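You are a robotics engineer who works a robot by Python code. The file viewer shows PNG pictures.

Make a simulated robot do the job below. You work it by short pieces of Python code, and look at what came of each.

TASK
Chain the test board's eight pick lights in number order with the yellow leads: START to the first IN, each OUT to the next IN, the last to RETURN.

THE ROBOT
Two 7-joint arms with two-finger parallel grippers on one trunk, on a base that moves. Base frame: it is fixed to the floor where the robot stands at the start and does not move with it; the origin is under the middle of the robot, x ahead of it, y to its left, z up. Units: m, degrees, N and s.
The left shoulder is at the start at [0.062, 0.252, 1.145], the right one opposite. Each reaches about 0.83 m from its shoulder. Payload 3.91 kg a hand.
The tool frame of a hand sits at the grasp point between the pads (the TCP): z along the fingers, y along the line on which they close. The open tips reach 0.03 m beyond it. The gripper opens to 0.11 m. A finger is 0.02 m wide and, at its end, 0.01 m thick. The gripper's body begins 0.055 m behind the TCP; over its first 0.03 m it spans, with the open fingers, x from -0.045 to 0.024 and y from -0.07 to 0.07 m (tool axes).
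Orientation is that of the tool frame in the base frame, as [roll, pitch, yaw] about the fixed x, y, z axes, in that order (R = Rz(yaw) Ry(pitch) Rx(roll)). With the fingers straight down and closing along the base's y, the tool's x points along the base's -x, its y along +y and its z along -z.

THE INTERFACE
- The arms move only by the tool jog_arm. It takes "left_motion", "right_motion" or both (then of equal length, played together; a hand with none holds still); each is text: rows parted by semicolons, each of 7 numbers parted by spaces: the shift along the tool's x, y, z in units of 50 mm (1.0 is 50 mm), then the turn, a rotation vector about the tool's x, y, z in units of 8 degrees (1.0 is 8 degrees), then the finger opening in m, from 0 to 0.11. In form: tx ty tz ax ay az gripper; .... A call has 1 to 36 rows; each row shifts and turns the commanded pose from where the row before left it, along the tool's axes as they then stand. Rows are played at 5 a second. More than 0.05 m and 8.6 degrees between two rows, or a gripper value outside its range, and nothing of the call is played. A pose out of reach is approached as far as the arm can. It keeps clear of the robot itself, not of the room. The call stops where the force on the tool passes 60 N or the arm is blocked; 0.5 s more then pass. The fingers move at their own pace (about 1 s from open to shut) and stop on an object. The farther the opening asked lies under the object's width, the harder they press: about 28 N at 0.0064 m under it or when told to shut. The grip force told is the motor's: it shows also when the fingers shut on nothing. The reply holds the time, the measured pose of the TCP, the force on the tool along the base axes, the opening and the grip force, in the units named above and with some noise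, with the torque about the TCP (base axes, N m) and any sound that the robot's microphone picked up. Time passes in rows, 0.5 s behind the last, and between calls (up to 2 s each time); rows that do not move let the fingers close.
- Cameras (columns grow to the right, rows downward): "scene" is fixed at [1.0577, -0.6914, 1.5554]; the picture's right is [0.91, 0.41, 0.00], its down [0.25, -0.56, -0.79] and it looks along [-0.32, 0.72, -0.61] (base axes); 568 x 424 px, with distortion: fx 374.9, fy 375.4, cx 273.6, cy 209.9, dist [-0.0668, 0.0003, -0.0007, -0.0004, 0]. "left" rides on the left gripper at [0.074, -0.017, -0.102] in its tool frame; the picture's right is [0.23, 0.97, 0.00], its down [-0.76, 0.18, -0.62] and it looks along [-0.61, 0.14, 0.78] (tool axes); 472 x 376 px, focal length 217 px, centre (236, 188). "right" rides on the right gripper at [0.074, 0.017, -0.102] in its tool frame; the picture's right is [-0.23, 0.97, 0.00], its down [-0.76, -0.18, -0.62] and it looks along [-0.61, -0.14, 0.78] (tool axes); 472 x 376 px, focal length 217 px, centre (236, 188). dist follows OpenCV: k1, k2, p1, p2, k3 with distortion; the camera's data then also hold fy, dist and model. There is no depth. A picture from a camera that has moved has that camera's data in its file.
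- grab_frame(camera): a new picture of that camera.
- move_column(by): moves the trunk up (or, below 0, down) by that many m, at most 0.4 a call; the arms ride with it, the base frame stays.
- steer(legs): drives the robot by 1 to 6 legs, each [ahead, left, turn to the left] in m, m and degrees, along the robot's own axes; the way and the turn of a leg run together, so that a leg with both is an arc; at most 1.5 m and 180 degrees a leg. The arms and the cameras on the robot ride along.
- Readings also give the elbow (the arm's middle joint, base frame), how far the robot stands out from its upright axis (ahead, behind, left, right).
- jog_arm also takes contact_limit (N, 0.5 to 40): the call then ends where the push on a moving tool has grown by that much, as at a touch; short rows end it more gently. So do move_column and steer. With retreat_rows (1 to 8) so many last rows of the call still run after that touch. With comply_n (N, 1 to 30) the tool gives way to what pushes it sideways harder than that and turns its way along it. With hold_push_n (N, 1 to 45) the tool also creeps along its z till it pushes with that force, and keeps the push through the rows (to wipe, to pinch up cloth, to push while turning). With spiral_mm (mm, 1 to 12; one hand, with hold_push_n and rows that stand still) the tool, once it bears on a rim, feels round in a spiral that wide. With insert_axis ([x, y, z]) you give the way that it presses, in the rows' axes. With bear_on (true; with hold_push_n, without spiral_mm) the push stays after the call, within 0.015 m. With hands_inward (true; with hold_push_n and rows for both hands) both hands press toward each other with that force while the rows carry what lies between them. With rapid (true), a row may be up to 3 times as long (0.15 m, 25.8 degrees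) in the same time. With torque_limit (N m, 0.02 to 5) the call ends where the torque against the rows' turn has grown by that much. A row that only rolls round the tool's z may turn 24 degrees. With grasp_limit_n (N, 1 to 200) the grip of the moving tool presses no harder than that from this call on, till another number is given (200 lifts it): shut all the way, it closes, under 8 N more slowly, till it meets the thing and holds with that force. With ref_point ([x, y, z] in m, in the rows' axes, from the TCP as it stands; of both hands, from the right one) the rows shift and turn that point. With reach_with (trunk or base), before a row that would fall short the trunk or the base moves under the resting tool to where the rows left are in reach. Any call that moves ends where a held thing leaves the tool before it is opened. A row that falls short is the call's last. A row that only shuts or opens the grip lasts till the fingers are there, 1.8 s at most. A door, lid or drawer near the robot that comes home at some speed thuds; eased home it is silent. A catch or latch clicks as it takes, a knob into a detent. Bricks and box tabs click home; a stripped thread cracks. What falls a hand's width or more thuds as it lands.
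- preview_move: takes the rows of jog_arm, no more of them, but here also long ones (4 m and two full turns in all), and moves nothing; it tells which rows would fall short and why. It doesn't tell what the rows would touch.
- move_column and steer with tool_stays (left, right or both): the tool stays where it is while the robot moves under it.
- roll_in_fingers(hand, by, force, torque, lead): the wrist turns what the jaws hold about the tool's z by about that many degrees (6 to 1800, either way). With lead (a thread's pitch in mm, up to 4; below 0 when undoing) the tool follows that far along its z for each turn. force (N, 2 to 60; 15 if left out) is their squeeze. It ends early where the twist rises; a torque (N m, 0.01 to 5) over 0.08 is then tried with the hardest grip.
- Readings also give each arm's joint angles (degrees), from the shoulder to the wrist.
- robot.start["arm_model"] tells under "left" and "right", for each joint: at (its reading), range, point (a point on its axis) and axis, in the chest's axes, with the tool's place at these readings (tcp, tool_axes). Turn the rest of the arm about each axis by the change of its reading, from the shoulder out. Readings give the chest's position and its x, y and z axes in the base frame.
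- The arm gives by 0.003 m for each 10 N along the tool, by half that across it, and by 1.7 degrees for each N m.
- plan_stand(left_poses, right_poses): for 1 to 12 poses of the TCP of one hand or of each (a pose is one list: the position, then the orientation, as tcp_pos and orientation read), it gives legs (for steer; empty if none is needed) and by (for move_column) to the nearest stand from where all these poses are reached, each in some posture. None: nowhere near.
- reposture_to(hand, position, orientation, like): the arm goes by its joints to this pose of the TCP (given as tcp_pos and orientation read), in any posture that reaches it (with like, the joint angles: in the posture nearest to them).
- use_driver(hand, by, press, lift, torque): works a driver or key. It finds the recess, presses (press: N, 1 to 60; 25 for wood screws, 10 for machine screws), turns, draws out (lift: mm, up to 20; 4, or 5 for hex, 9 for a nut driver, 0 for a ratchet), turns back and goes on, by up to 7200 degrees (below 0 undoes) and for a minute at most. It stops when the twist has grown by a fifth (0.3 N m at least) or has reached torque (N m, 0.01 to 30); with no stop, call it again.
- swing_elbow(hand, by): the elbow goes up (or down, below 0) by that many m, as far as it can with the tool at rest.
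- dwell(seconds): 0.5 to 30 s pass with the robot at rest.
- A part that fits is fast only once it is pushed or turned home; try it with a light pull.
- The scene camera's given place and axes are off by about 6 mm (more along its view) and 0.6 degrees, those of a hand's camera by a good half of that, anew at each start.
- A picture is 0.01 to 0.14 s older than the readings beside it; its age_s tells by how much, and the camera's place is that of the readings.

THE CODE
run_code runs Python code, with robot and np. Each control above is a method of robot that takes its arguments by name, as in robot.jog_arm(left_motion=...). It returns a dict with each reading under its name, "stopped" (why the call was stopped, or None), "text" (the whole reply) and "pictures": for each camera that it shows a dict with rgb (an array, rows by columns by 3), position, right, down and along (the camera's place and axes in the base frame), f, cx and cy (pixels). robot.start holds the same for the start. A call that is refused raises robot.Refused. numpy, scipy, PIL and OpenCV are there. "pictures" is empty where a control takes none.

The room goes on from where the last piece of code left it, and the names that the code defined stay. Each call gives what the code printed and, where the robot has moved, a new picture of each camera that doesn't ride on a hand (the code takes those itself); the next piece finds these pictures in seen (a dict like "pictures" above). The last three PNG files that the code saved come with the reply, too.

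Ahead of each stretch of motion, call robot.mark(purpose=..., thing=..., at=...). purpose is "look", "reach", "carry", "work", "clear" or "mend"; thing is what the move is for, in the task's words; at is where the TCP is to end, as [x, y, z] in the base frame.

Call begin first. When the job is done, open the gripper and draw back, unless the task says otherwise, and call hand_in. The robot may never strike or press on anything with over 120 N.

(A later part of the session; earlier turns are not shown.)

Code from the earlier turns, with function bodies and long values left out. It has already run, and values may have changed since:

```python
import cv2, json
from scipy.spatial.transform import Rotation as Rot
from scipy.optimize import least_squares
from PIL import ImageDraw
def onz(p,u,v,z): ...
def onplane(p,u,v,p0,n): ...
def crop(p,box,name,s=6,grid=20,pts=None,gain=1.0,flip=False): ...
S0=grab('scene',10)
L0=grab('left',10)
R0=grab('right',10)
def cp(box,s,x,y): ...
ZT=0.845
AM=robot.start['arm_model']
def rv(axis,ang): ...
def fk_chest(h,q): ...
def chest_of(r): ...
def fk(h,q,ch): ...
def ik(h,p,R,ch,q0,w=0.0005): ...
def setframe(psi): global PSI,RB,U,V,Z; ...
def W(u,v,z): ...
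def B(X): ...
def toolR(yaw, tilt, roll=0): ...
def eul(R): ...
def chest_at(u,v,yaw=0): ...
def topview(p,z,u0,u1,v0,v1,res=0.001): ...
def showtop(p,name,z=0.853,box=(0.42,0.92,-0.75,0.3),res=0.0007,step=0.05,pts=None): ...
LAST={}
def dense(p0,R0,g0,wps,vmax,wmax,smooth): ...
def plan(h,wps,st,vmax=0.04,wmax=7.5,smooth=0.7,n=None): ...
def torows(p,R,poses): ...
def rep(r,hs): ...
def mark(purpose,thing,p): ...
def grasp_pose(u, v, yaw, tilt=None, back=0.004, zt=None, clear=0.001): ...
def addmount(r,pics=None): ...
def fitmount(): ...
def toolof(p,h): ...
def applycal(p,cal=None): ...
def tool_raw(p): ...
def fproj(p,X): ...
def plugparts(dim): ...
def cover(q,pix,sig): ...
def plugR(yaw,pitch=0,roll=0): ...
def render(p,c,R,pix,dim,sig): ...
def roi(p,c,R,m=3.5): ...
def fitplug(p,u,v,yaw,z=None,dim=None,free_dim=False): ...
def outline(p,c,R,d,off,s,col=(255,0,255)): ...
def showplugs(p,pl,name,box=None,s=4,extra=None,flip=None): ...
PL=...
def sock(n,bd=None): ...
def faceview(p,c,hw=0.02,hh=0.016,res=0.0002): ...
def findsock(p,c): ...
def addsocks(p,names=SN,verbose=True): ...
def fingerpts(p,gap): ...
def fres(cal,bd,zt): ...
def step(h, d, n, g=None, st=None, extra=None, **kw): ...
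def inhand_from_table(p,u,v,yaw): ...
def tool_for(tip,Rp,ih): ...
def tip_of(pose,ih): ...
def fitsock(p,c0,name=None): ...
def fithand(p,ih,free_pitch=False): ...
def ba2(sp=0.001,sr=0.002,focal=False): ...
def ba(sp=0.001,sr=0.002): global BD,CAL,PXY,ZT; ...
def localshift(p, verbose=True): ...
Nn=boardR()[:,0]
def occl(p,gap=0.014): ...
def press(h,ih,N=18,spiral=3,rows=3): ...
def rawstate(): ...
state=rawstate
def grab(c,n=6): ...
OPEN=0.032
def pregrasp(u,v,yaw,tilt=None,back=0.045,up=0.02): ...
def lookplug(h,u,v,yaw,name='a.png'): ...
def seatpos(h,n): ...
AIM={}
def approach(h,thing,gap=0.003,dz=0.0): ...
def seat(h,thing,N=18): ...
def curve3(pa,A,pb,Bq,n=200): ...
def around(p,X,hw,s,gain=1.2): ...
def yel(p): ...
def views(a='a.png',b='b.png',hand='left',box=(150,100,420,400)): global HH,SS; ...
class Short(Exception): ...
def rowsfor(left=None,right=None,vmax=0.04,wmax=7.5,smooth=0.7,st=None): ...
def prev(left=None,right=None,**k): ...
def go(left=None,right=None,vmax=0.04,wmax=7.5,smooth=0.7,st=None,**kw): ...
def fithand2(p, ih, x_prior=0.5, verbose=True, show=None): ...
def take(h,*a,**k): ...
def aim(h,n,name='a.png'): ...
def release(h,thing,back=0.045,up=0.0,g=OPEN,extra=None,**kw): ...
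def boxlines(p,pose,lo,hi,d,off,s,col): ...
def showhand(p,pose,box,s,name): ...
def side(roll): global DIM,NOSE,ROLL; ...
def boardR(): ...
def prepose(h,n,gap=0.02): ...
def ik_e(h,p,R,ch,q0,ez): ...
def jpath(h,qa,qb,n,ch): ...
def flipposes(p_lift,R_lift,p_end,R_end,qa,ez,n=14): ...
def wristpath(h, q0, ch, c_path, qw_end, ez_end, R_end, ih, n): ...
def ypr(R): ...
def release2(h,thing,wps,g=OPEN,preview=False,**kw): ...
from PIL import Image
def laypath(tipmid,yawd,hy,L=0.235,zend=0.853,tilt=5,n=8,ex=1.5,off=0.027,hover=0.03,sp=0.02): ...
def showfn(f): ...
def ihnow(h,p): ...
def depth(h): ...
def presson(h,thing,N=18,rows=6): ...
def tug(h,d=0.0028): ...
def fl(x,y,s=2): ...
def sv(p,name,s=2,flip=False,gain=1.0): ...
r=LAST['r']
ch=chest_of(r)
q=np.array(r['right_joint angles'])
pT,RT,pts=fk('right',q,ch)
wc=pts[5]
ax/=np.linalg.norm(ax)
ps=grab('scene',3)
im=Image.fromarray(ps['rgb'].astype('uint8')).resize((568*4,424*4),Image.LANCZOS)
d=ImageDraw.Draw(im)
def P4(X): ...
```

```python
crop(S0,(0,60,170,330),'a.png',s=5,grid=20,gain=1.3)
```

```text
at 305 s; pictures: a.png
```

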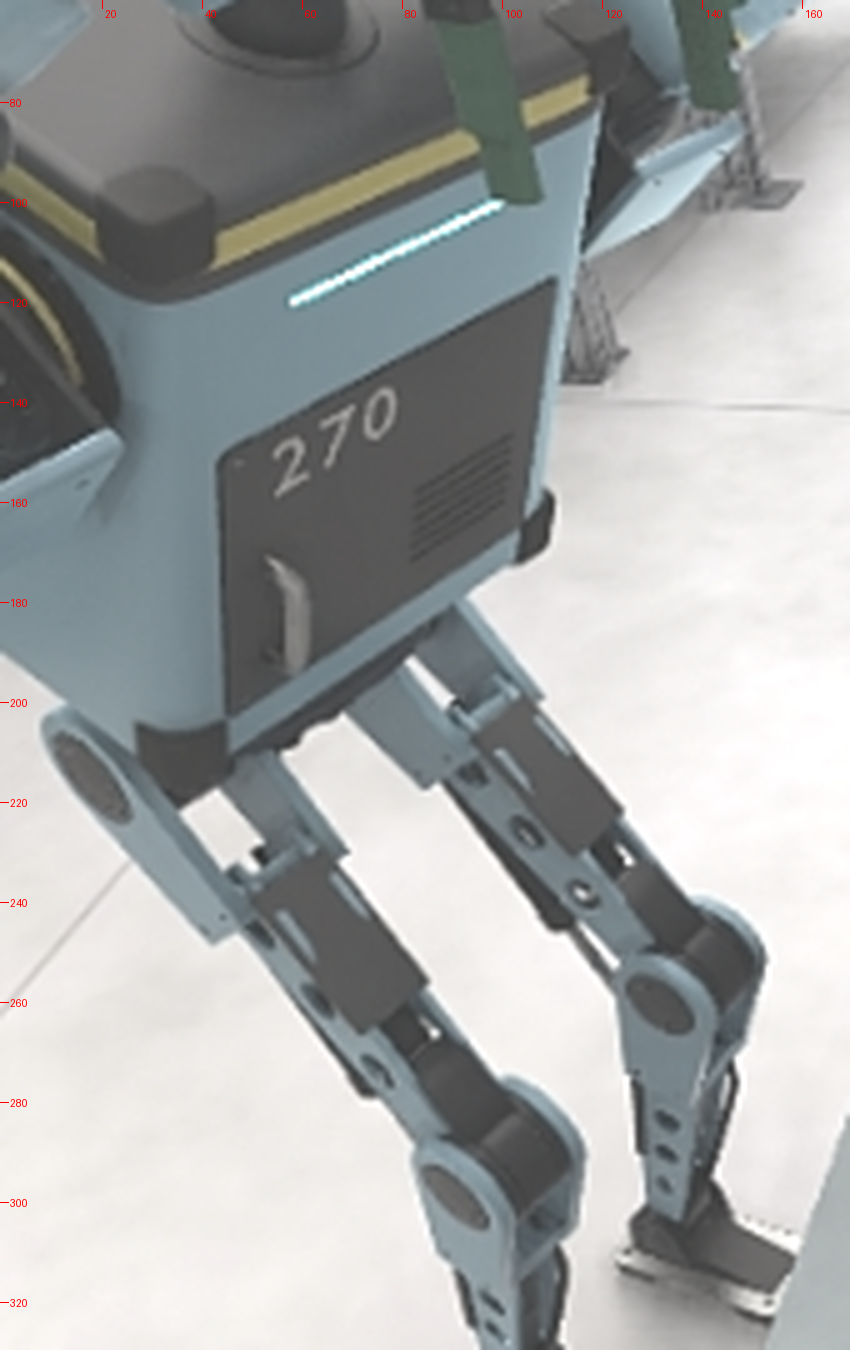

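```python
def sym(a,b,box=(0,60,170,330),s=5):
    A=np.array(cp(box,s,*a)); Bb=np.array(cp(box,s,*b))
    f=lambda X: np.r_[fproj(S0,np.array([[X[0],-X[1],X[2]]]))[0]-A, fproj(S0,np.array([[X[0],X[1],X[2]]]))[0]-Bb]
    s_=least_squares(f,[0.05,0.12,0.9]); return np.round(s_.x,3),np.round(np.abs(s_.fun).max(),1)
for nm,a,b in [('panel top',(222,457),(556,277)),('panel bottom',(228,722),(520,528)),('bumper inner bottom',(232,772),(515,563)),('top cap inner',(214,268),(586,98)),('light',(290,302),(502,203)),('thigh plate low',(395,1008),(598,833)),('knee top',(535,1150),(715,945))]:
    print(nm,sym(a,b))
for nm,a in [('bumper outer bottom',(178,808)),('bumper outer top',(137,727)),('hip disc',(92,775)),('hip front',(130,760)),('thigh cheek',(215,942))]:
    A=cp((0,60,170,330),5,*a)
    print(nm,[np.round(onplane(S0,A[0],A[1],np.array([0,-y_,0]),np.array([0,1.,0])),3) for y_ in (0.13,0.15,0.17)])
```

```text
panel top (array([0.127, 0.13 , 1.06 ]), np.float64(0.0))
panel bottom (array([0.024, 0.13 , 0.847]), np.float64(0.0))
bumper inner bottom (array([0.006, 0.132, 0.807]), np.float64(1.1))
top cap inner (array([0.187, 0.133, 1.182]), np.float64(0.3))
light (array([0.156, 0.078, 1.134]), np.float64(0.3))
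thigh plate low (array([0.033, 0.108, 0.576]), np.float64(0.1))
knee top (array([0.132, 0.112, 0.48 ]), np.float64(1.5))
bumper outer bottom [array([-0.082, -0.13 ,  0.74 ]), array([-0.042, -0.15 ,  0.769]), array([-0.001, -0.17 ,  0.798])]
bumper outer top [array([-0.085, -0.13 ,  0.809]), array([-0.045, -0.15 ,  0.836]), array([-0.004, -0.17 ,  0.862])]
hip disc [array([-0.175, -0.13 ,  0.739]), array([-0.131, -0.15 ,  0.768]), array([-0.087, -0.17 ,  0.797])]
hip front [array([-0.114, -0.13 ,  0.772]), array([-0.072, -0.15 ,  0.8  ]), array([-0.031, -0.17 ,  0.827])]
thigh cheek [array([-0.12 , -0.13 ,  0.599]), array([-0.078, -0.15 ,  0.632]), array([-0.036, -0.17 ,  0.666])]
at 305 s; pictures: none, as the robot has not moved
```

```python
for px in [(384,326.5),(388,326),(392,323),(394.5,317),(396,300),(398,280),(400,257),(383.5,253),(379,278)]:
    print(px,np.round(B(onz(ps,px[0],px[1],0.843)),3))
def boxdist(Xb):
    lo=np.array([0.878,-0.672,0.84]); hi=np.array([0.895,0.105,1.092])
    return np.linalg.norm(np.maximum(np.maximum(lo-Xb,Xb-hi),0))
FS=np.array([0,0.03,0.05,0.075,0.1,0.125,0.15,0.175,0.2,0.25,0.3]); FR=np.array([0.055,0.05,0.062,0.062,0.06,0.055,0.05,0.045,0.045,0.045,0.062])
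def armclear(h,q,ch):
    pT,RT,pts=fk(h,q,ch); wc=pts[5]; ax=pts[4]-pts[5]; ax/=np.linalg.norm(ax)
    ss=np.linspace(0,0.3,31)
    c=[boxdist(B(wc+ax*s_))-np.interp(s_,FS,FR) for s_ in ss]
    cam=pT+RT@np.array([0.074,0.017,-0.102])
    return min(c),boxdist(B(cam))-0.02,B(pts[3]),B(wc)
def pinchpose(u,v,phi,tilt=-18,dz=0.0):
    R=toolR(phi,tilt); corner=np.array([-0.01 if tilt<0 else 0.01,0,0.03])
    return W(u,v,ZT+dz)-R@corner,R
pp,Rp_=pinchpose(0.975,-0.513,15)
print(np.round(B(pp),3))
for th,bu,bv in [(45,0.305,-0.37),(45,0.305,-0.30),(45,0.305,-0.44),(30,0.335,-0.30),(30,0.335,-0.25),(57,0.29,-0.40)]:
    ch=chest_at(bu,bv,th)
    print('stand',th,bu,bv,'shoulder',np.round(B(fk('right',q,ch)[2][1]),3))
    for ez in (1.2,1.24,1.26,1.28,1.32):
        qq,e=ik_e('right',pp,Rp_,ch,np.array([150,50,-120,70,-60,60,-120.]),ez)
        c,cc,el,wc=armclear('right',qq,ch)
        print('  ',ez,np.round(qq),round(e,4),'clear',round(c,3),round(cc,3),np.round(el,3),np.round(wc,3))
```

```text
(384, 326.5) [ 0.971 -0.512  0.843]
(388, 326) [ 0.98  -0.51   0.843]
(392, 323) [ 0.991 -0.502  0.843]
(394.5, 317) [ 1.    -0.485  0.843]
(396, 300) [ 1.013 -0.435  0.843]
(398, 280) [ 1.03  -0.371  0.843]
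(400, 257) [ 1.052 -0.288  0.843]
(383.5, 253) [ 1.01  -0.275  0.843]
(379, 278) [ 0.983 -0.367  0.843]
[ 0.975 -0.513  0.871]
stand 45 0.305 -0.37 shoulder [ 0.527 -0.504  1.146]
   1.2 [ 149.   79. -147.   84.  -72.   83. -152.] 0.0209 clear -0.007 0.019 [ 0.812 -0.676  1.169] [ 1.033 -0.496  1.052]
   1.24 [ 149.   78. -147.   84.  -71.   83. -152.] 0.044 clear -0.005 0.021 [ 0.814 -0.673  1.17 ] [ 1.035 -0.494  1.052]
   1.26 [ 149.   78. -147.   83.  -71.   83. -153.] 0.0547 clear -0.004 0.022 [ 0.815 -0.671  1.171] [ 1.036 -0.492  1.052]
   1.28 [ 148.   78. -147.   83.  -71.   83. -153.] 0.065 clear -0.003 0.023 [ 0.816 -0.67   1.172] [ 1.037 -0.491  1.052]
   1.32 [ 148.   77. -147.   83.  -70.   83. -153.] 0.0845 clear -0.002 0.024 [ 0.817 -0.667  1.173] [ 1.039 -0.489  1.052]
stand 45 0.305 -0.3 shoulder [ 0.527 -0.434  1.146]
   1.2 [   5.  103.  -12.   84.  -66.   77. -163.] 0.0 clear -0.003 0.018 [ 0.794 -0.628  1.2  ] [ 1.032 -0.498  1.052]
   1.24 [ 153.   87. -147.   80.  -78.   90. -160.] 0.1011 clear -0.026 0.028 [ 0.79  -0.639  1.146] [ 1.043 -0.491  1.049]
   1.26 [ 153.   86. -147.   80.  -78.   90. -160.] 0.1154 clear -0.025 0.029 [ 0.792 -0.637  1.148] [ 1.045 -0.49   1.049]
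   1.28 [ 152.   86. -147.   79.  -77.   90. -160.] 0.1288 clear -0.023 0.03 [ 0.794 -0.635  1.149] [ 1.046 -0.489  1.049]
   1.32 [ 151.   85. -147.   78.  -76.   89. -161.] 0.1531 clear -0.021 0.033 [ 0.796 -0.631  1.152] [ 1.049 -0.487  1.048]
stand 45 0.305 -0.44 shoulder [ 0.527 -0.574  1.146]
   1.2 [ 144.   68. -147.   83.  -64.   77. -148.] 0.0038 clear 0.012 0.018 [ 0.836 -0.692  1.191] [ 1.032 -0.498  1.052]
   1.24 [ 144.   68. -147.   83.  -64.   77. -148.] 0.0197 clear 0.012 0.018 [ 0.836 -0.691  1.191] [ 1.032 -0.496  1.053]
   1.26 [ 144.   68. -147.   83.  -64.   77. -148.] 0.0275 clear 0.013 0.018 [ 0.837 -0.69   1.192] [ 1.032 -0.495  1.054]
   1.28 [ 144.   67. -147.   83.  -64.   77. -148.] 0.0354 clear 0.013 0.018 [ 0.837 -0.69   1.192] [ 1.032 -0.494  1.054]
   1.32 [ 144.   67. -147.   83.  -64.   77. -148.] 0.0511 clear 0.014 0.019 [ 0.837 -0.688  1.193] [ 1.032 -0.493  1.055]
stand 30 0.335 -0.3 shoulder [ 0.514 -0.487  1.146]
   1.2 [ 141.   60. -147.   81.  -63.   76. -159.] 0.0 clear 0.001 0.018 [ 0.804 -0.645  1.2  ] [ 1.032 -0.498  1.052]
   1.24 [ 142.   60. -147.   81.  -63.   76. -159.] 0.0158 clear 0.002 0.018 [ 0.804 -0.644  1.201] [ 1.031 -0.497  1.054]
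   1.26 [ 142.   60. -147.   81.  -63.   76. -159.] 0.0238 clear 0.002 0.017 [ 0.804 -0.644  1.202] [ 1.031 -0.496  1.054]
   1.28 [ 142.   60. -147.   81.  -63.   76. -159.] 0.0318 clear 0.002 0.017 [ 0.804 -0.644  1.202] [ 1.031 -0.496  1.055]
   1.32 [ 142.   60. -147.   82.  -63.   76. -158.] 0.0478 clear 0.003 0.017 [ 0.804 -0.644  1.203] [ 1.03  -0.494  1.056]
stand 30 0.335 -0.25 shoulder [ 0.514 -0.437  1.146]
   1.2 [ 143.   67. -147.   80.  -66.   79. -164.] 0.0034 clear -0.009 0.018 [ 0.787 -0.625  1.191] [ 1.032 -0.498  1.052]
   1.24 [ 143.   66. -147.   80.  -67.   79. -163.] 0.018 clear -0.008 0.018 [ 0.787 -0.624  1.192] [ 1.032 -0.496  1.053]
   1.26 [ 143.   66. -147.   80.  -67.   79. -163.] 0.0254 clear -0.007 0.019 [ 0.788 -0.624  1.192] [ 1.032 -0.496  1.054]
   1.28 [ 143.   66. -147.   80.  -67.   79. -163.] 0.0327 clear -0.007 0.019 [ 0.788 -0.623  1.192] [ 1.032 -0.495  1.054]
   1.32 [ 143.   66. -147.   80.  -67.   79. -163.] 0.0475 clear -0.006 0.019 [ 0.788 -0.623  1.193] [ 1.033 -0.494  1.055]
stand 57 0.29 -0.4 shoulder [ 0.535 -0.485  1.146]
   1.2 [  42.  103.  -48.   87.  -66.   76. -155.] 0.0 clear 0.005 0.018 [ 0.814 -0.66   1.2  ] [ 1.032 -0.498  1.052]
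   1.24 [  17.  110.  -36.   87.  -53.   66. -161.] 0.0 clear 0.019 0.018 [ 0.823 -0.626  1.24 ] [ 1.032 -0.498  1.052]
   1.26 [   8.  116.  -35.   87.  -44.   61. -166.] 0.0 clear 0.024 0.018 [ 0.827 -0.599  1.26 ] [ 1.031 -0.498  1.052]
   1.28 [   1.  121.  -35.   87.  -35.   57. -172.] 0.0071 clear 0.027 0.017 [ 0.83  -0.572  1.275] [ 1.031 -0.498  1.053]
   1.32 [   0.  122.  -36.   89.  -33.   55. -172.] 0.0521 clear 0.026 0.013 [ 0.829 -0.566  1.282] [ 1.026 -0.496  1.055]
at 305 s; pictures: none, as the robot has not moved
```

```python
RG=np.array(AM['right']['range'])
def baseu(th,gap=0.027):
    t=np.radians(abs(th)); return 0.456-gap-max(-0.015*np.cos(t)+0.135*np.sin(t)+0.038, -0.087*np.cos(t)+0.175*np.sin(t)+0.045*np.cos(t))
def bestpost(h,p,R,ch,seeds,marg=4):
    rg=np.array(AM[h]['range']); lo=rg[:,0]+marg; hi=rg[:,1]-marg; out=[]
    for q0 in seeds:
        def f(q):
            pT,RT,pts=fk(h,q,ch)
            return np.r_[(pT-p)*30,Rot.from_matrix(RT@R.T).as_rotvec()*6,(1.45-pts[3][2])*0.5]
        s_=least_squares(f,np.clip(q0,lo+1,hi-1),bounds=(lo,hi),max_nfev=60)
        if np.linalg.norm(s_.fun[:6])<0.06: out.append((armclear(h,s_.x,ch),s_.x))
    return out
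seeds=[np.array([150,50,-120,70,-60,60,-120.]),np.array([10,110,-30,80,-50,60,-150.])]
for phi in (0,):
  pp,Rp_=pinchpose(0.975,-0.512,phi,-18)
  for th in (20,35,50,65):
    for bv in (-0.32,-0.40,-0.48,-0.56,-0.64):
        ch=chest_at(baseu(th),bv,th)
        o=bestpost('right',pp,Rp_,ch,seeds)
        print(th,round(baseu(th),3),bv,' | '.join('%.3f %s el %s'%(c[0],np.round(qq).astype(int).tolist(),np.round(c[2],2).tolist()) for c,qq in o))
```

```text
20 0.359 -0.32 0.007 [135, 44, -143, 77, -52, 72, -147] el [0.81, -0.66, 1.21] | 0.015 [-39, 143, 23, 77, -39, 66, -153] el [0.81, -0.63, 1.23]
20 0.359 -0.4 0.015 [134, 33, -143, 74, -45, 70, -143] el [0.83, -0.67, 1.21] | 0.008 [-51, 143, 47, 74, -54, 74, -139] el [0.82, -0.69, 1.19]
20 0.359 -0.48 0.017 [131, 21, -143, 66, -38, 70, -140] el [0.83, -0.69, 1.21]
20 0.359 -0.56 0.009 [127, 9, -143, 53, -32, 73, -139] el [0.83, -0.7, 1.19]
20 0.359 -0.64 -0.025 [117, -6, -143, 24, -28, 85, -141] el [0.8, -0.69, 1.13]
35 0.326 -0.32 -0.006 [142, 70, -143, 82, -65, 78, -144] el [0.8, -0.67, 1.18] | 0.026 [-26, 138, -9, 82, -21, 57, -168] el [0.82, -0.56, 1.27]
35 0.326 -0.4 0.011 [139, 59, -143, 81, -57, 73, -138] el [0.83, -0.69, 1.2] | 0.028 [-30, 143, 0, 81, -21, 57, -159] el [0.83, -0.6, 1.27]
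35 0.326 -0.48 0.021 [136, 47, -143, 77, -50, 70, -135] el [0.85, -0.7, 1.21] | 0.027 [-38, 143, 18, 77, -32, 62, -145] el [0.84, -0.66, 1.24]
35 0.326 -0.56 0.023 [132, 34, -143, 68, -41, 70, -135] el [0.85, -0.71, 1.2] | 0.020 [-51, 143, 45, 68, -48, 73, -131] el [0.85, -0.72, 1.19]
35 0.326 -0.64 0.013 [127, 21, -143, 53, -33, 73, -135] el [0.84, -0.71, 1.18]
50 0.297 -0.32 0.023 [-2, 120, -33, 83, -31, 59, -168] el [0.82, -0.55, 1.27] | 0.023 [-2, 120, -33, 83, -31, 59, -168] el [0.82, -0.55, 1.27]
50 0.297 -0.4 -0.025 [152, 89, -143, 85, -75, 86, -137] el [0.81, -0.7, 1.14] | 0.030 [-16, 131, -24, 85, -17, 54, -168] el [0.83, -0.56, 1.28]
50 0.297 -0.48 0.006 [144, 75, -143, 83, -64, 77, -132] el [0.84, -0.72, 1.17] | 0.031 [-26, 142, -19, 83, -4, 54, -168] el [0.83, -0.57, 1.28]
50 0.297 -0.56 0.023 [138, 61, -143, 77, -54, 72, -130] el [0.86, -0.72, 1.19] | 0.030 [-31, 143, -5, 77, -11, 57, -155] el [0.84, -0.62, 1.26]
50 0.297 -0.64 0.025 [133, 47, -143, 67, -44, 71, -131] el [0.86, -0.72, 1.19] | 0.026 [-40, 143, 14, 67, -22, 64, -142] el [0.84, -0.68, 1.23]
65 0.275 -0.32 0.009 [56, 114, -85, 79, -44, 66, -168] el [0.79, -0.55, 1.24] | 0.009 [56, 114, -85, 79, -44, 66, -168] el [0.79, -0.55, 1.24]
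65 0.275 -0.4 0.025 [20, 117, -60, 84, -28, 57, -168] el [0.82, -0.56, 1.27] | 0.025 [20, 117, -60, 84, -28, 57, -168] el [0.82, -0.56, 1.27]
65 0.275 -0.48 0.031 [-3, 124, -42, 85, -14, 54, -168] el [0.83, -0.56, 1.28] | 0.031 [-3, 124, -42, 85, -14, 54, -168] el [0.83, -0.56, 1.28]
65 0.275 -0.56 0.031 [-16, 130, -30, 82, -7, 55, -164] el [0.83, -0.58, 1.28] | 0.030 [-19, 132, -32, 82, -2, 54, -168] el [0.83, -0.57, 1.28]
65 0.275 -0.64 0.013 [143, 76, -143, 75, -61, 77, -127] el [0.86, -0.74, 1.17] | 0.025 [-29, 140, -24, 75, 7, 58, -165] el [0.82, -0.59, 1.27]
at 305 s; pictures: none, as the robot has not moved
```

```python
def chest_h(u,v,th,x,z,bow):
    R=RB@rv([0,0,1],np.radians(th))
    return (W(u,v,0)+R@np.array([x,0,z]), R@rv([0,1,0],np.radians(bow)))
def post_j3(h,p,R,ch,j3,q0):
    rg=np.array(AM[h]['range'])
    def f(q):
        pT,RT,pts=fk(h,q,ch); return np.r_[(pT-p)*30,Rot.from_matrix(RT@R.T).as_rotvec()*6,(q[2]-j3)*0.01]
    s_=least_squares(f,np.clip(q0,rg[:,0]+1,rg[:,1]-1),bounds=(rg[:,0],rg[:,1]),max_nfev=60)
    return s_.x,np.linalg.norm(s_.fun)
pp,Rp_=pinchpose(0.975,-0.512,0,-18)
for nm,x_,z_,bow,du in [('now',0.045,1.153,26,0),('a',0.045,1.25,26,0.02),('b',0.03,1.25,13,-0.015),('c',0.0,1.25,0,-0.05)]:
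  for th,bv in [(20,-0.45),(35,-0.50),(35,-0.56),(50,-0.60),(50,-0.66)]:
    ch=chest_h(baseu(th)+du,bv,th,x_,z_,bow); s_=''
    for j3 in (-143,-133,-123,-110):
        qq,e=post_j3('right',pp,Rp_,ch,j3,seeds[0]); s_+=' %6.3f%s'%(armclear('right',qq,ch)[0],'*' if e>0.05 else ' ')
    print(nm,th,bv,s_,np.round(qq))
print(robot.plan_stand(right_poses=[list(np.round(pp,4))+list(np.round(eul(Rp_),1))])['text'] if True else '')
```

```text
now 20 -0.45   0.017   0.012   0.003  -0.016  [ 117.   36. -110.   70.  -68.   84. -130.]
now 35 -0.5   0.023   0.018   0.007  -0.007  [ 118.   52. -110.   75.  -69.   83. -126.]
now 35 -0.56   0.023   0.020   0.010  -0.002  [ 117.   43. -110.   68.  -66.   82. -125.]
now 50 -0.6   0.025   0.019   0.011   0.003  [ 118.   62. -110.   73.  -68.   82. -123.]
now 50 -0.66   0.024   0.019   0.011   0.004  [ 117.   52. -110.   64.  -65.   82. -122.]
a 20 -0.45   0.034   0.031   0.025   0.014  [ 107.   34. -110.   68.  -72.   75. -131.]
a 35 -0.5   0.040   0.037   0.033   0.026  [ 107.   50. -110.   73.  -72.   73. -127.]
a 35 -0.56   0.039   0.037   0.034   0.026  [ 107.   41. -110.   66.  -69.   73. -126.]
a 50 -0.6   0.042   0.041   0.038   0.034  [ 106.   58. -110.   71.  -69.   71. -125.]
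a 50 -0.66   0.039   0.038   0.036   0.031  [ 106.   49. -110.   62.  -66.   72. -124.]
b 20 -0.45   0.011   0.007   0.002  -0.008  [  92.   25. -110.   47.  -68.   79. -142.]
b 35 -0.5   0.021   0.018   0.013   0.005  [  92.   42. -110.   55.  -67.   76. -137.]
b 35 -0.56   0.014   0.012   0.008   0.001  [  92.   32. -110.   45.  -65.   78. -137.]
b 50 -0.6   0.023   0.021   0.017   0.011  [  91.   51. -110.   53.  -63.   75. -135.]
b 50 -0.66   0.012   0.010   0.007   0.002  [  90.   39. -110.   39.  -60.   78. -137.]
c 20 -0.45  -0.042* -0.043* -0.045* -0.047* [  75.    9. -110.   11.  -65.   84. -160.]
c 35 -0.5  -0.034* -0.035* -0.037* -0.039* [  73.   22. -110.   11.  -60.   85. -159.]
c 35 -0.56  -0.039* -0.040* -0.041* -0.043* [  74.   17. -110.   11.  -60.   82. -154.]
c 50 -0.6  -0.032* -0.033* -0.035* -0.037* [  72.   31. -110.   11.  -56.   84. -154.]
c 50 -0.66  -0.039* -0.039* -0.040* -0.042* [  74.   27. -110.   11.  -56.   81. -150.]
legs: [[0.15, -0.075, 0.0], [0.0, 0.0, 15.0]]
by: 0.0
at 305 s; pictures: scene
```

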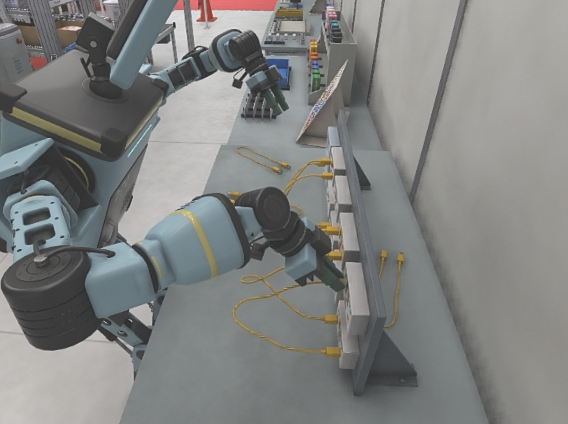

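```python
print(robot.start['chest axes'])
for phi,tl in [(0,-18),(-25,-22),(-40,-25),(-45,-30),(135,30),(140,25)]:
  pp,Rp_=pinchpose(0.968,-0.512,phi,tl)
  for th,bv in [(35,-0.56),(35,-0.62),(50,-0.62),(50,-0.68),(50,-0.74)]:
    ch=chest_at(baseu(th),bv,th); s_=''
    for j3 in (-140,-125,-110,-95):
        q0=seeds[0].copy(); q0[6]=-120 if tl<0 else 80
        qq,e=post_j3('right',pp,Rp_,ch,j3,q0); c=armclear('right',qq,ch); s_+=' %6.3f%s'%(c[0],'*' if e>0.05 else ' ')
    print(phi,tl,'|',th,bv,s_,'cam',round(c[1],3),np.round(qq),np.round(c[3],3))
```

```text
[[0.899, 0.0, -0.438], [0.0, 1.0, 0.0], [0.438, 0.0, 0.899]]
0 -18 | 35 -0.56   0.019   0.011  -0.003  -0.009  cam 0.014 [ 109.   45.  -95.   70.  -76.   88. -121.] [ 1.027 -0.512  1.052]
0 -18 | 35 -0.62   0.015   0.007  -0.005  -0.010  cam 0.014 [ 109.   35.  -95.   60.  -75.   89. -121.] [ 1.027 -0.512  1.052]
0 -18 | 50 -0.62   0.022   0.012   0.003  -0.002  cam 0.014 [ 108.   60.  -95.   72.  -74.   86. -120.] [ 1.027 -0.512  1.052]
0 -18 | 50 -0.68   0.018   0.010   0.001  -0.002  cam 0.014 [ 109.   50.  -95.   62.  -73.   87. -120.] [ 1.027 -0.512  1.052]
0 -18 | 50 -0.74   0.006  -0.002  -0.011  -0.013  cam 0.014 [ 109.   38.  -95.   47.  -72.   89. -122.] [ 1.027 -0.512  1.052]
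-25 -22 | 35 -0.56   0.021   0.012   0.006   0.004  cam 0.034 [ 108.   49.  -95.   71.  -69.   82. -101.] [ 1.034 -0.543  1.048]
-25 -22 | 35 -0.62   0.019   0.012   0.007   0.007  cam 0.034 [ 109.   39.  -95.   62.  -69.   82. -100.] [ 1.034 -0.543  1.048]
-25 -22 | 50 -0.62   0.023   0.016   0.012   0.011  cam 0.034 [ 107.   64.  -95.   74.  -68.   80. -100.] [ 1.034 -0.543  1.048]
-25 -22 | 50 -0.68   0.022   0.017   0.014   0.014  cam 0.034 [108.  54. -95.  65. -67.  80. -98.] [ 1.034 -0.543  1.048]
-25 -22 | 50 -0.74   0.013   0.009   0.008   0.009  cam 0.034 [ 108.   43.  -95.   52.  -66.   81. -100.] [ 1.034 -0.543  1.048]
-40 -25 | 35 -0.56   0.018   0.013   0.011   0.011  cam 0.048 [108.  52. -95.  74. -66.  76. -89.] [ 1.032 -0.566  1.043]
-40 -25 | 35 -0.62   0.018   0.015   0.015   0.015  cam 0.048 [108.  43. -95.  67. -66.  75. -87.] [ 1.032 -0.566  1.043]
-40 -25 | 50 -0.62   0.020   0.017   0.016   0.016  cam 0.048 [107.  67. -95.  77. -65.  73. -88.] [ 1.032 -0.566  1.043]
-40 -25 | 50 -0.68   0.022   0.020   0.020   0.020  cam 0.048 [107.  58. -95.  69. -64.  73. -86.] [ 1.032 -0.566  1.043]
-40 -25 | 50 -0.74   0.017   0.017   0.018   0.019  cam 0.048 [108.  48. -95.  58. -63.  74. -86.] [ 1.032 -0.566  1.043]
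-45 -30 | 35 -0.56   0.019   0.017   0.018   0.018  cam 0.06 [107.  54. -95.  73. -61.  73. -88.] [ 1.04  -0.584  1.035]
-45 -30 | 35 -0.62   0.020   0.021   0.023   0.023  cam 0.06 [107.  45. -95.  66. -60.  73. -86.] [ 1.04  -0.584  1.035]
-45 -30 | 50 -0.62   0.023   0.023   0.023   0.023  cam 0.06 [105.  69. -95.  75. -59.  71. -88.] [ 1.04  -0.584  1.035]
-45 -30 | 50 -0.68   0.025   0.026   0.028   0.028  cam 0.06 [106.  60. -95.  69. -59.  71. -85.] [ 1.04  -0.584  1.035]
-45 -30 | 50 -0.74   0.022   0.025   0.027   0.028  cam 0.06 [107.  50. -95.  58. -58.  72. -85.] [ 1.04  -0.584  1.035]
135 30 | 35 -0.56   0.019   0.018   0.018   0.018  cam 0.127 [107.  54. -95.  73. -61.  73.  92.] [ 1.04  -0.584  1.035]
135 30 | 35 -0.62   0.020   0.021   0.023   0.023  cam 0.127 [107.  45. -95.  66. -60.  73.  94.] [ 1.04  -0.584  1.035]
135 30 | 50 -0.62   0.023   0.023   0.023   0.023  cam 0.127 [105.  69. -95.  75. -59.  71.  92.] [ 1.04  -0.584  1.035]
135 30 | 50 -0.68   0.025   0.026   0.028   0.028  cam 0.127 [106.  60. -95.  69. -59.  71.  95.] [ 1.04  -0.584  1.035]
135 30 | 50 -0.74   0.022   0.025   0.027   0.028  cam 0.127 [107.  50. -95.  58. -58.  72.  95.] [ 1.04  -0.584  1.035]
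140 25 | 35 -0.56   0.018   0.013   0.011   0.011  cam 0.129 [108.  52. -95.  74. -66.  76.  91.] [ 1.032 -0.566  1.043]
140 25 | 35 -0.62   0.018   0.015   0.015   0.015  cam 0.129 [108.  43. -95.  67. -66.  75.  93.] [ 1.032 -0.566  1.043]
140 25 | 50 -0.62   0.020   0.017   0.016   0.016  cam 0.129 [107.  67. -95.  76. -65.  73.  92.] [ 1.032 -0.566  1.043]
140 25 | 50 -0.68   0.022   0.020   0.020   0.020  cam 0.129 [107.  58. -95.  69. -64.  73.  94.] [ 1.032 -0.566  1.043]
140 25 | 50 -0.74   0.017   0.017   0.018   0.019  cam 0.129 [108.  48. -95.  58. -63.  74.  94.] [ 1.032 -0.566  1.043]
at 305 s; pictures: none, as the robot has not moved
```

```python
showfn(grasp_pose); showfn(pregrasp)
d2=PL['D2']
pre,Rg,pg=pregrasp(d2[0],d2[1],-102,52)
print(np.round(B(pre),3),np.round(B(pg),3))
wl=[(W(0.61,-0.18,1.08),toolR(-75,48),OPEN),(pre+Z*0.035,Rg,OPEN),(pre,Rg,OPEN)]
R52=toolR(0,52)
test=wl+[(pg,Rg,OPEN),(pg+Z*0.03,Rg,OPEN),(W(0.62,-0.39,0.905),toolR(-50,52),OPEN),(W(0.70,-0.40,0.91),toolR(-10,52),OPEN),(W(0.79,-0.393,0.918),R52,OPEN),(W(0.828,-0.393,0.924),toolR(0,48),OPEN)]
print(prev(left=test,wmax=8.4))
```

```text
== grasp_pose (u, v, yaw, tilt=None, back=0.004, zt=None, clear=0.001)

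 
 tilt to L1 TILT to L2 tilt ->tilt, zt to L3 ZT to L4 zt ->zt 
 toolR + NULL yaw, tilt call2 ->R RB np array + NULL|self np cos + NULL|self np radians + NULL|self yaw call1 call1 np sin + NULL|self np radians + NULL|self yaw call1 call1 0 build_list call1 @ ->d 
 W + NULL u, v zt, clear + call3 back, d * - ->c 
 c, R np array + NULL|self build_list (0.01, 0, 0.03) list_extend call1 @ - R build_tuple return_value
== pregrasp (u, v, yaw, tilt=None, back=0.045, up=0.02)

 
 grasp_pose + NULL u, v yaw, tilt 0.006 ('back',) call5 unpack_sequence ->pg, Rg pg, Rg None None build_slice 2 build_tuple [] back * - Z up * + Rg, pg build_tuple return_value
[ 0.578 -0.294  0.915] [ 0.57  -0.328  0.867]
(32, 'every row is in reach')
at 305 s; pictures: scene
```

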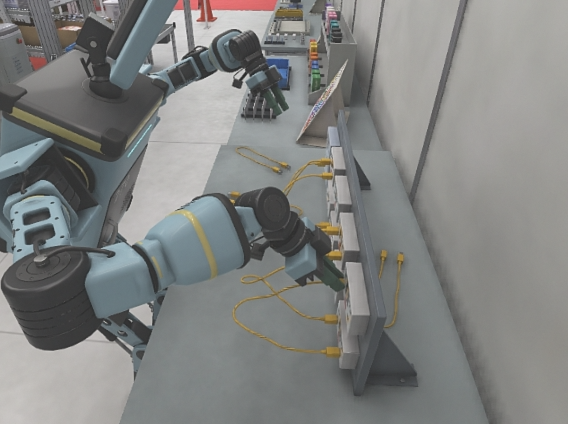

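```python
pR,RR=state()['right']
cam=pR+RR@np.array([0.074,0.017,-0.102])
pts_=[cam]+[cam+d_*k for d_ in (Z,U,V) for k in (-0.02,-0.01,0.01,0.02)]
px=fproj(ps,np.array(pts_)); print(px[0])
crop(ps,(215,225,300,295),'a.png',s=12,grid=20,pts=px,gain=1.5)
pL,RL=state()['left']
cam=pL+RL@np.array([0.074,-0.017,-0.102])
pts_=[cam]+[cam+d_*k for d_ in (Z,U) for k in (-0.02,-0.01,0.01,0.02)]
px=fproj(ps,np.array(pts_))
crop(ps,(215,45,300,115),'b.png',s=12,grid=20,pts=px,gain=1.3)
```

```text
[263.3744 253.9707]
at 305 s; pictures: a.png, b.png
```

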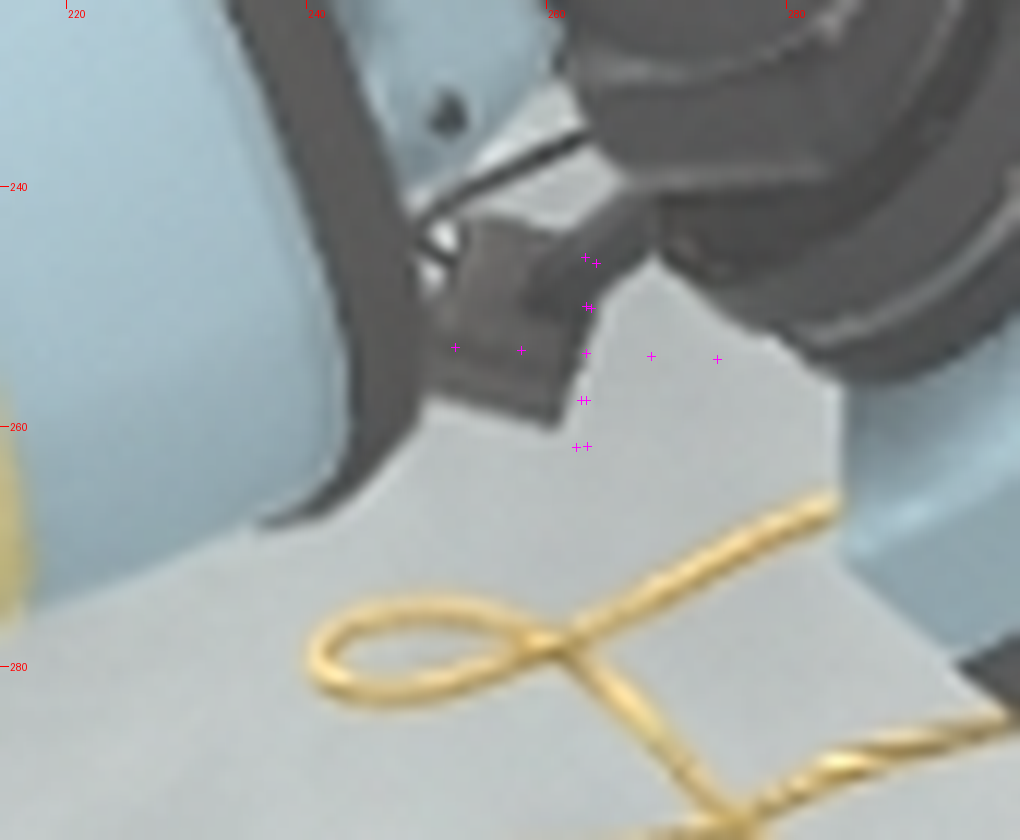

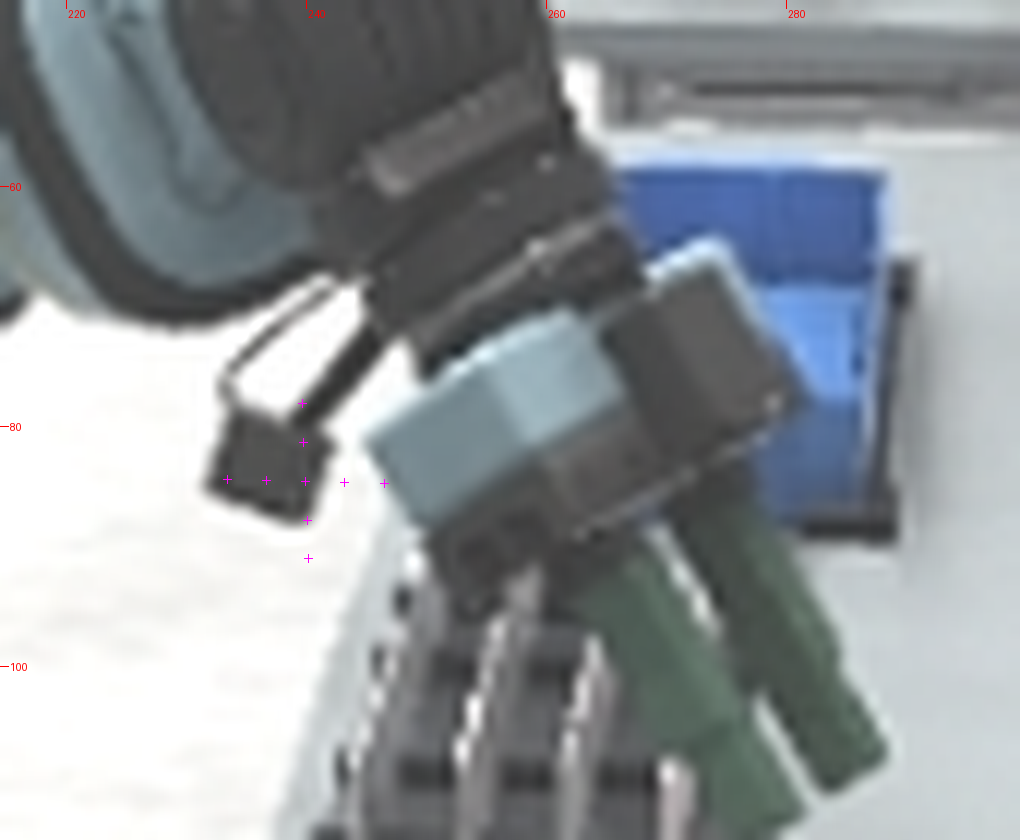

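```python
release('right','lead H',back=0.05,up=0.02,extra=[(W(0.75,-0.67,1.09),toolR(-10,42),OPEN),(W(0.72,-0.74,1.02),toolR(-20,42),OPEN)])
pre,Rg,pg=pregrasp(d2[0],d2[1],-102,53)
wl=[(W(0.61,-0.18,1.08),toolR(-75,48),OPEN),(pre+Z*0.035,Rg,OPEN),(pre,Rg,OPEN)]
ps=grab('scene',4); S_clear=ps; showtop(ps,'b.png',z=0.846,box=(0.42,0.92,-0.75,0.25),res=0.0009)
pl_clear=grab('left',4)
mark('reach','first plug of lead D',pg)
r=go(left=wl)
pic,x,rms=lookplug('left',*PL['D2'])
sv(pic,'c.png',2,True)
```

```text
t 308.0 stopped None
  right [ 0.7186 -0.7397  1.0195] [-20.   41.6  -0.1] F [-0.3  0.6  0.7] T [ 0.01  0.02 -0.01] gap 0.032 0.1 q [137, 90, -107, 118, -121, 66, -126] elb [ 0.32 -0.81  1.15]
  >> ["right joints allow a turn about the tool's z of: [290.0, -40.0]"]
t 311.3 stopped None
  left [ 0.5784 -0.2936  0.9146] [-101.8   53.    -0. ] F [0.8 0.1 0.6] T [-0.01  0.01  0.04] gap 0.0319 0.0 q [89, 29, -81, 117, 86, -46, -24] elb [0.55 0.16 1.01]
  >> ["left joints allow a turn about the tool's z of: [140.0, -200.0]"]
plug [   0.5623   -0.3563 -107.0791] rms 0.071 shift mm [-3.1 -4.9]
at 311 s; pictures: scene, b.png, a.png, c.png
```

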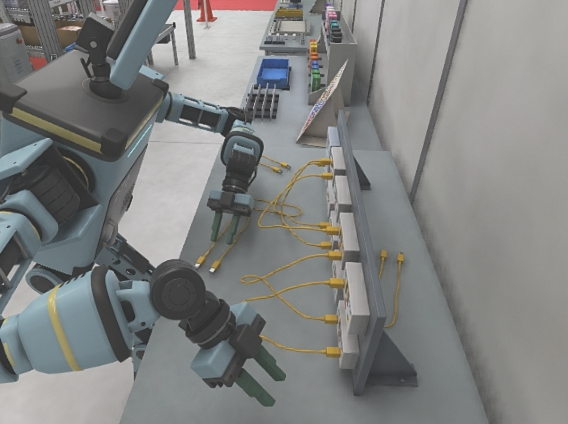

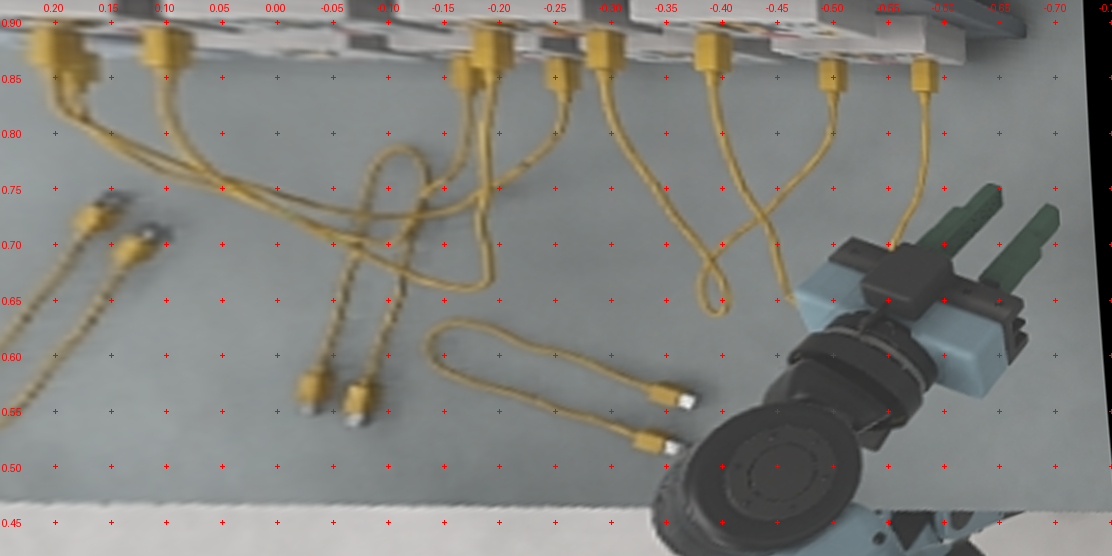

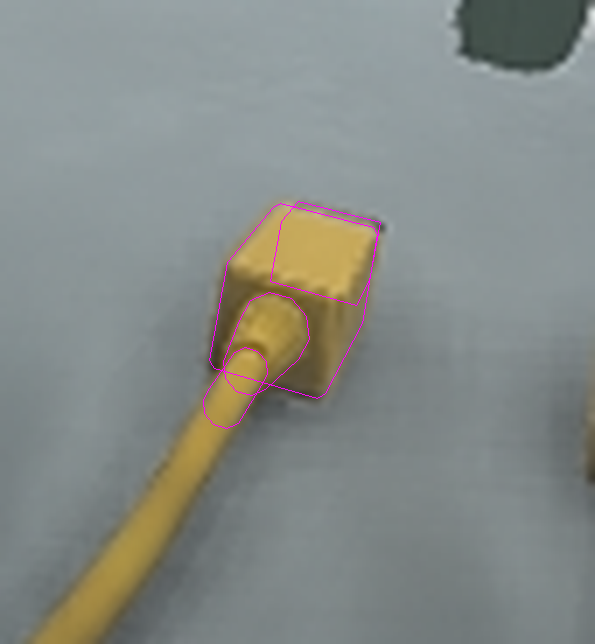

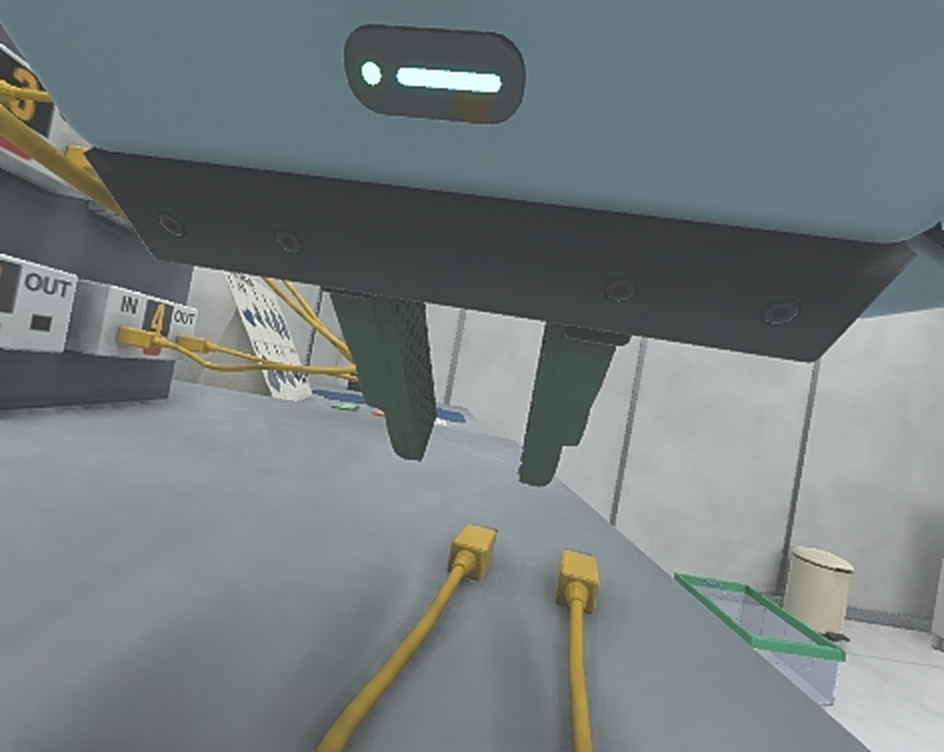

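```python
PIC_tote=pic
xx=np.array([0.5632,-0.3538,-106.0])
out=take('left',xx,'first plug of lead D',tilt=53,back=0.0035,clear=0.0008)
piL,RiL=prepose('left','L3in'); print(np.round(B(piL),3),ypr(RiL))
ps=grab('scene',4); crop(ps,(185,205,275,285),'b.png',s=10,grid=20)
```

```text
t 313.2 stopped None
  left [ 0.569  -0.3312  0.8676] [-106.1   53.1    0. ] F [0.1 0.3 0.3] T [-0.01 -0.02  0.  ] gap 0.0139 28.2 q [84, 22, -84, 108, 85, -45, -32] elb [0.55 0.12 0.98]
  >> ["left joints allow a turn about the tool's z of: [140.0, -210.0]"]
plug in tool [0.0023 0.0003 0.0303] yaw -104.1297681150437 -106.2 0.213
ahead of tip corner mm 4.9 corner z 0.8405
[ 0.79  -0.392  0.923] [-0.3 53.1  0. ]
at 313 s; pictures: scene, a.png, b.png
```

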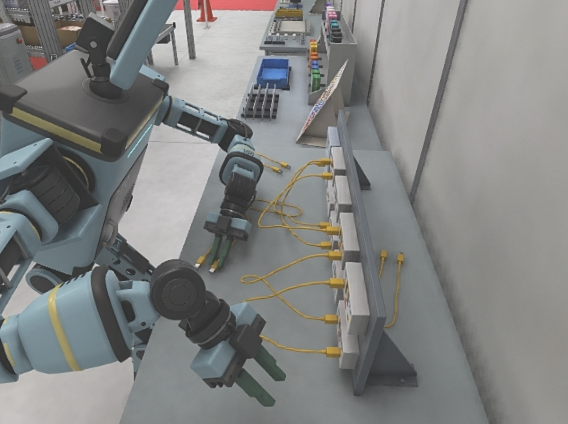

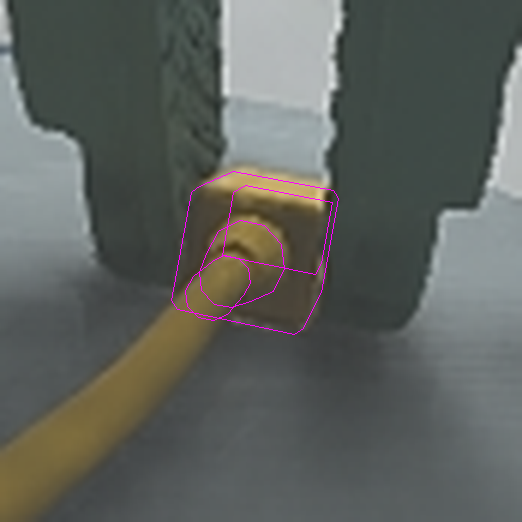

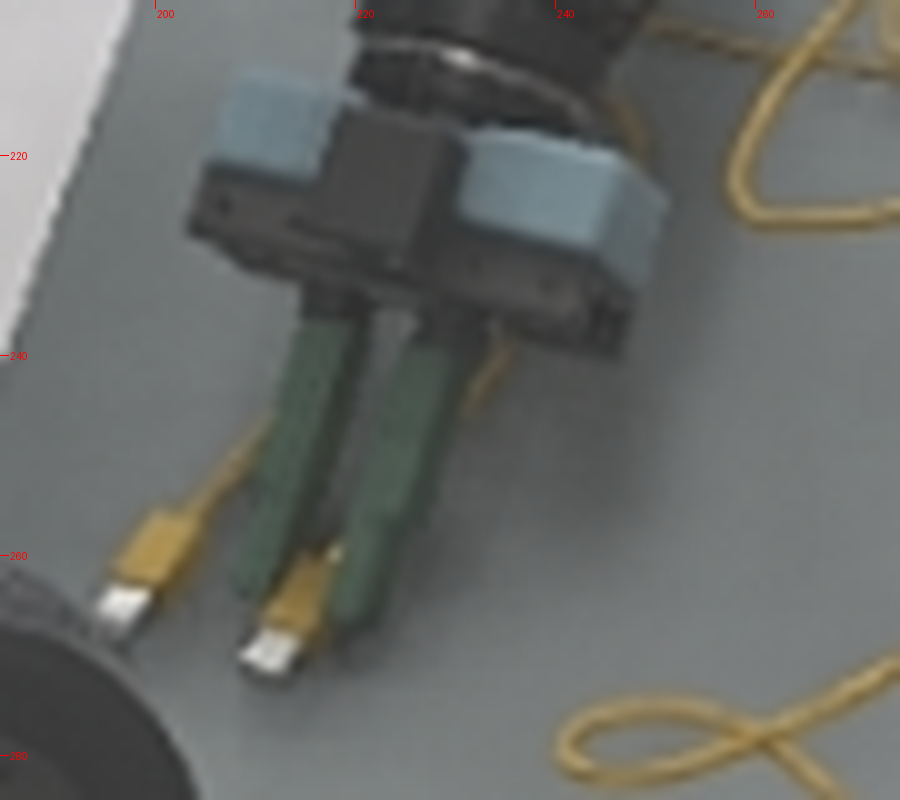

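```python
st=state(); pL,RL=st['left']
aimp=piL-Z*0.006
wl=[(pL+Z*0.02-V*0.008+U*0.002,RL,0,0.012),(W(0.61,-0.382,0.889),toolR(-48,53),0,0.02),(W(0.67,-0.384,0.886),toolR(-5,53),0,0.02),(W(0.745,-0.388,0.889),RiL,0,0.018),(aimp-Nn*0.01,RiL,0,0.012),(aimp,RiL,0,0.008)]
mark('carry','lead D to IN of light 6',piL)
r=go(left=wl)
aim('left','L3in','a.png'); print(AIM.get('leftok'))
ps=grab('scene',3); crop(ps,(180,150,380,330),'b.png',s=5,grid=40)
sv(AIM['left'][2],'c.png',2,True)
```

```text
t 316.9 stopped stopped in row 13 (left hand): the arm was blocked (forearm on something outside); the commanded pose is now the measured one
  left [ 0.615  -0.3775  0.8885] [-49.3  53.6   0.4] F [ 0.5 -0.4 -1.1] T [ 0.   -0.02 -0.02] gap 0.0139 28.0 q [73, 7, -80, 115, 12, -72, 47] elb [0.53 0.03 0.92]
  >> ["left joints allow a turn about the tool's z of: [170.0, -100.0]", 'the left forearm leant on something, up to 37 N', 'hardest press of base, trunk or arm so far: 36 N', 'stops so far: 1', 'stopped in row 13 (left hand): the arm was blocked (forearm on something outside); the commanded pose is now the measured one']
in hand: table [-0.01 -0.36  0.56 -0.93] now [-0.   -0.07  0.44 -1.31]
board shift mm [-0.53 -0.84  0.28] ['L3in', 'L3out'] res [-0.   0.   0.1 -0. ]
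socket shift v,z mm [ 0.03 -0.04] sd [0.1  0.08] rms 0.069 hi/lo 172 55
tip - socket [-0.2104 -0.0197 -0.0347] socket - model [-0.5 -0.8  0.2]
True
at 317 s; hardest press of base, trunk or arm so far: 36 N; pictures: scene, a.png, b.png, c.png
```

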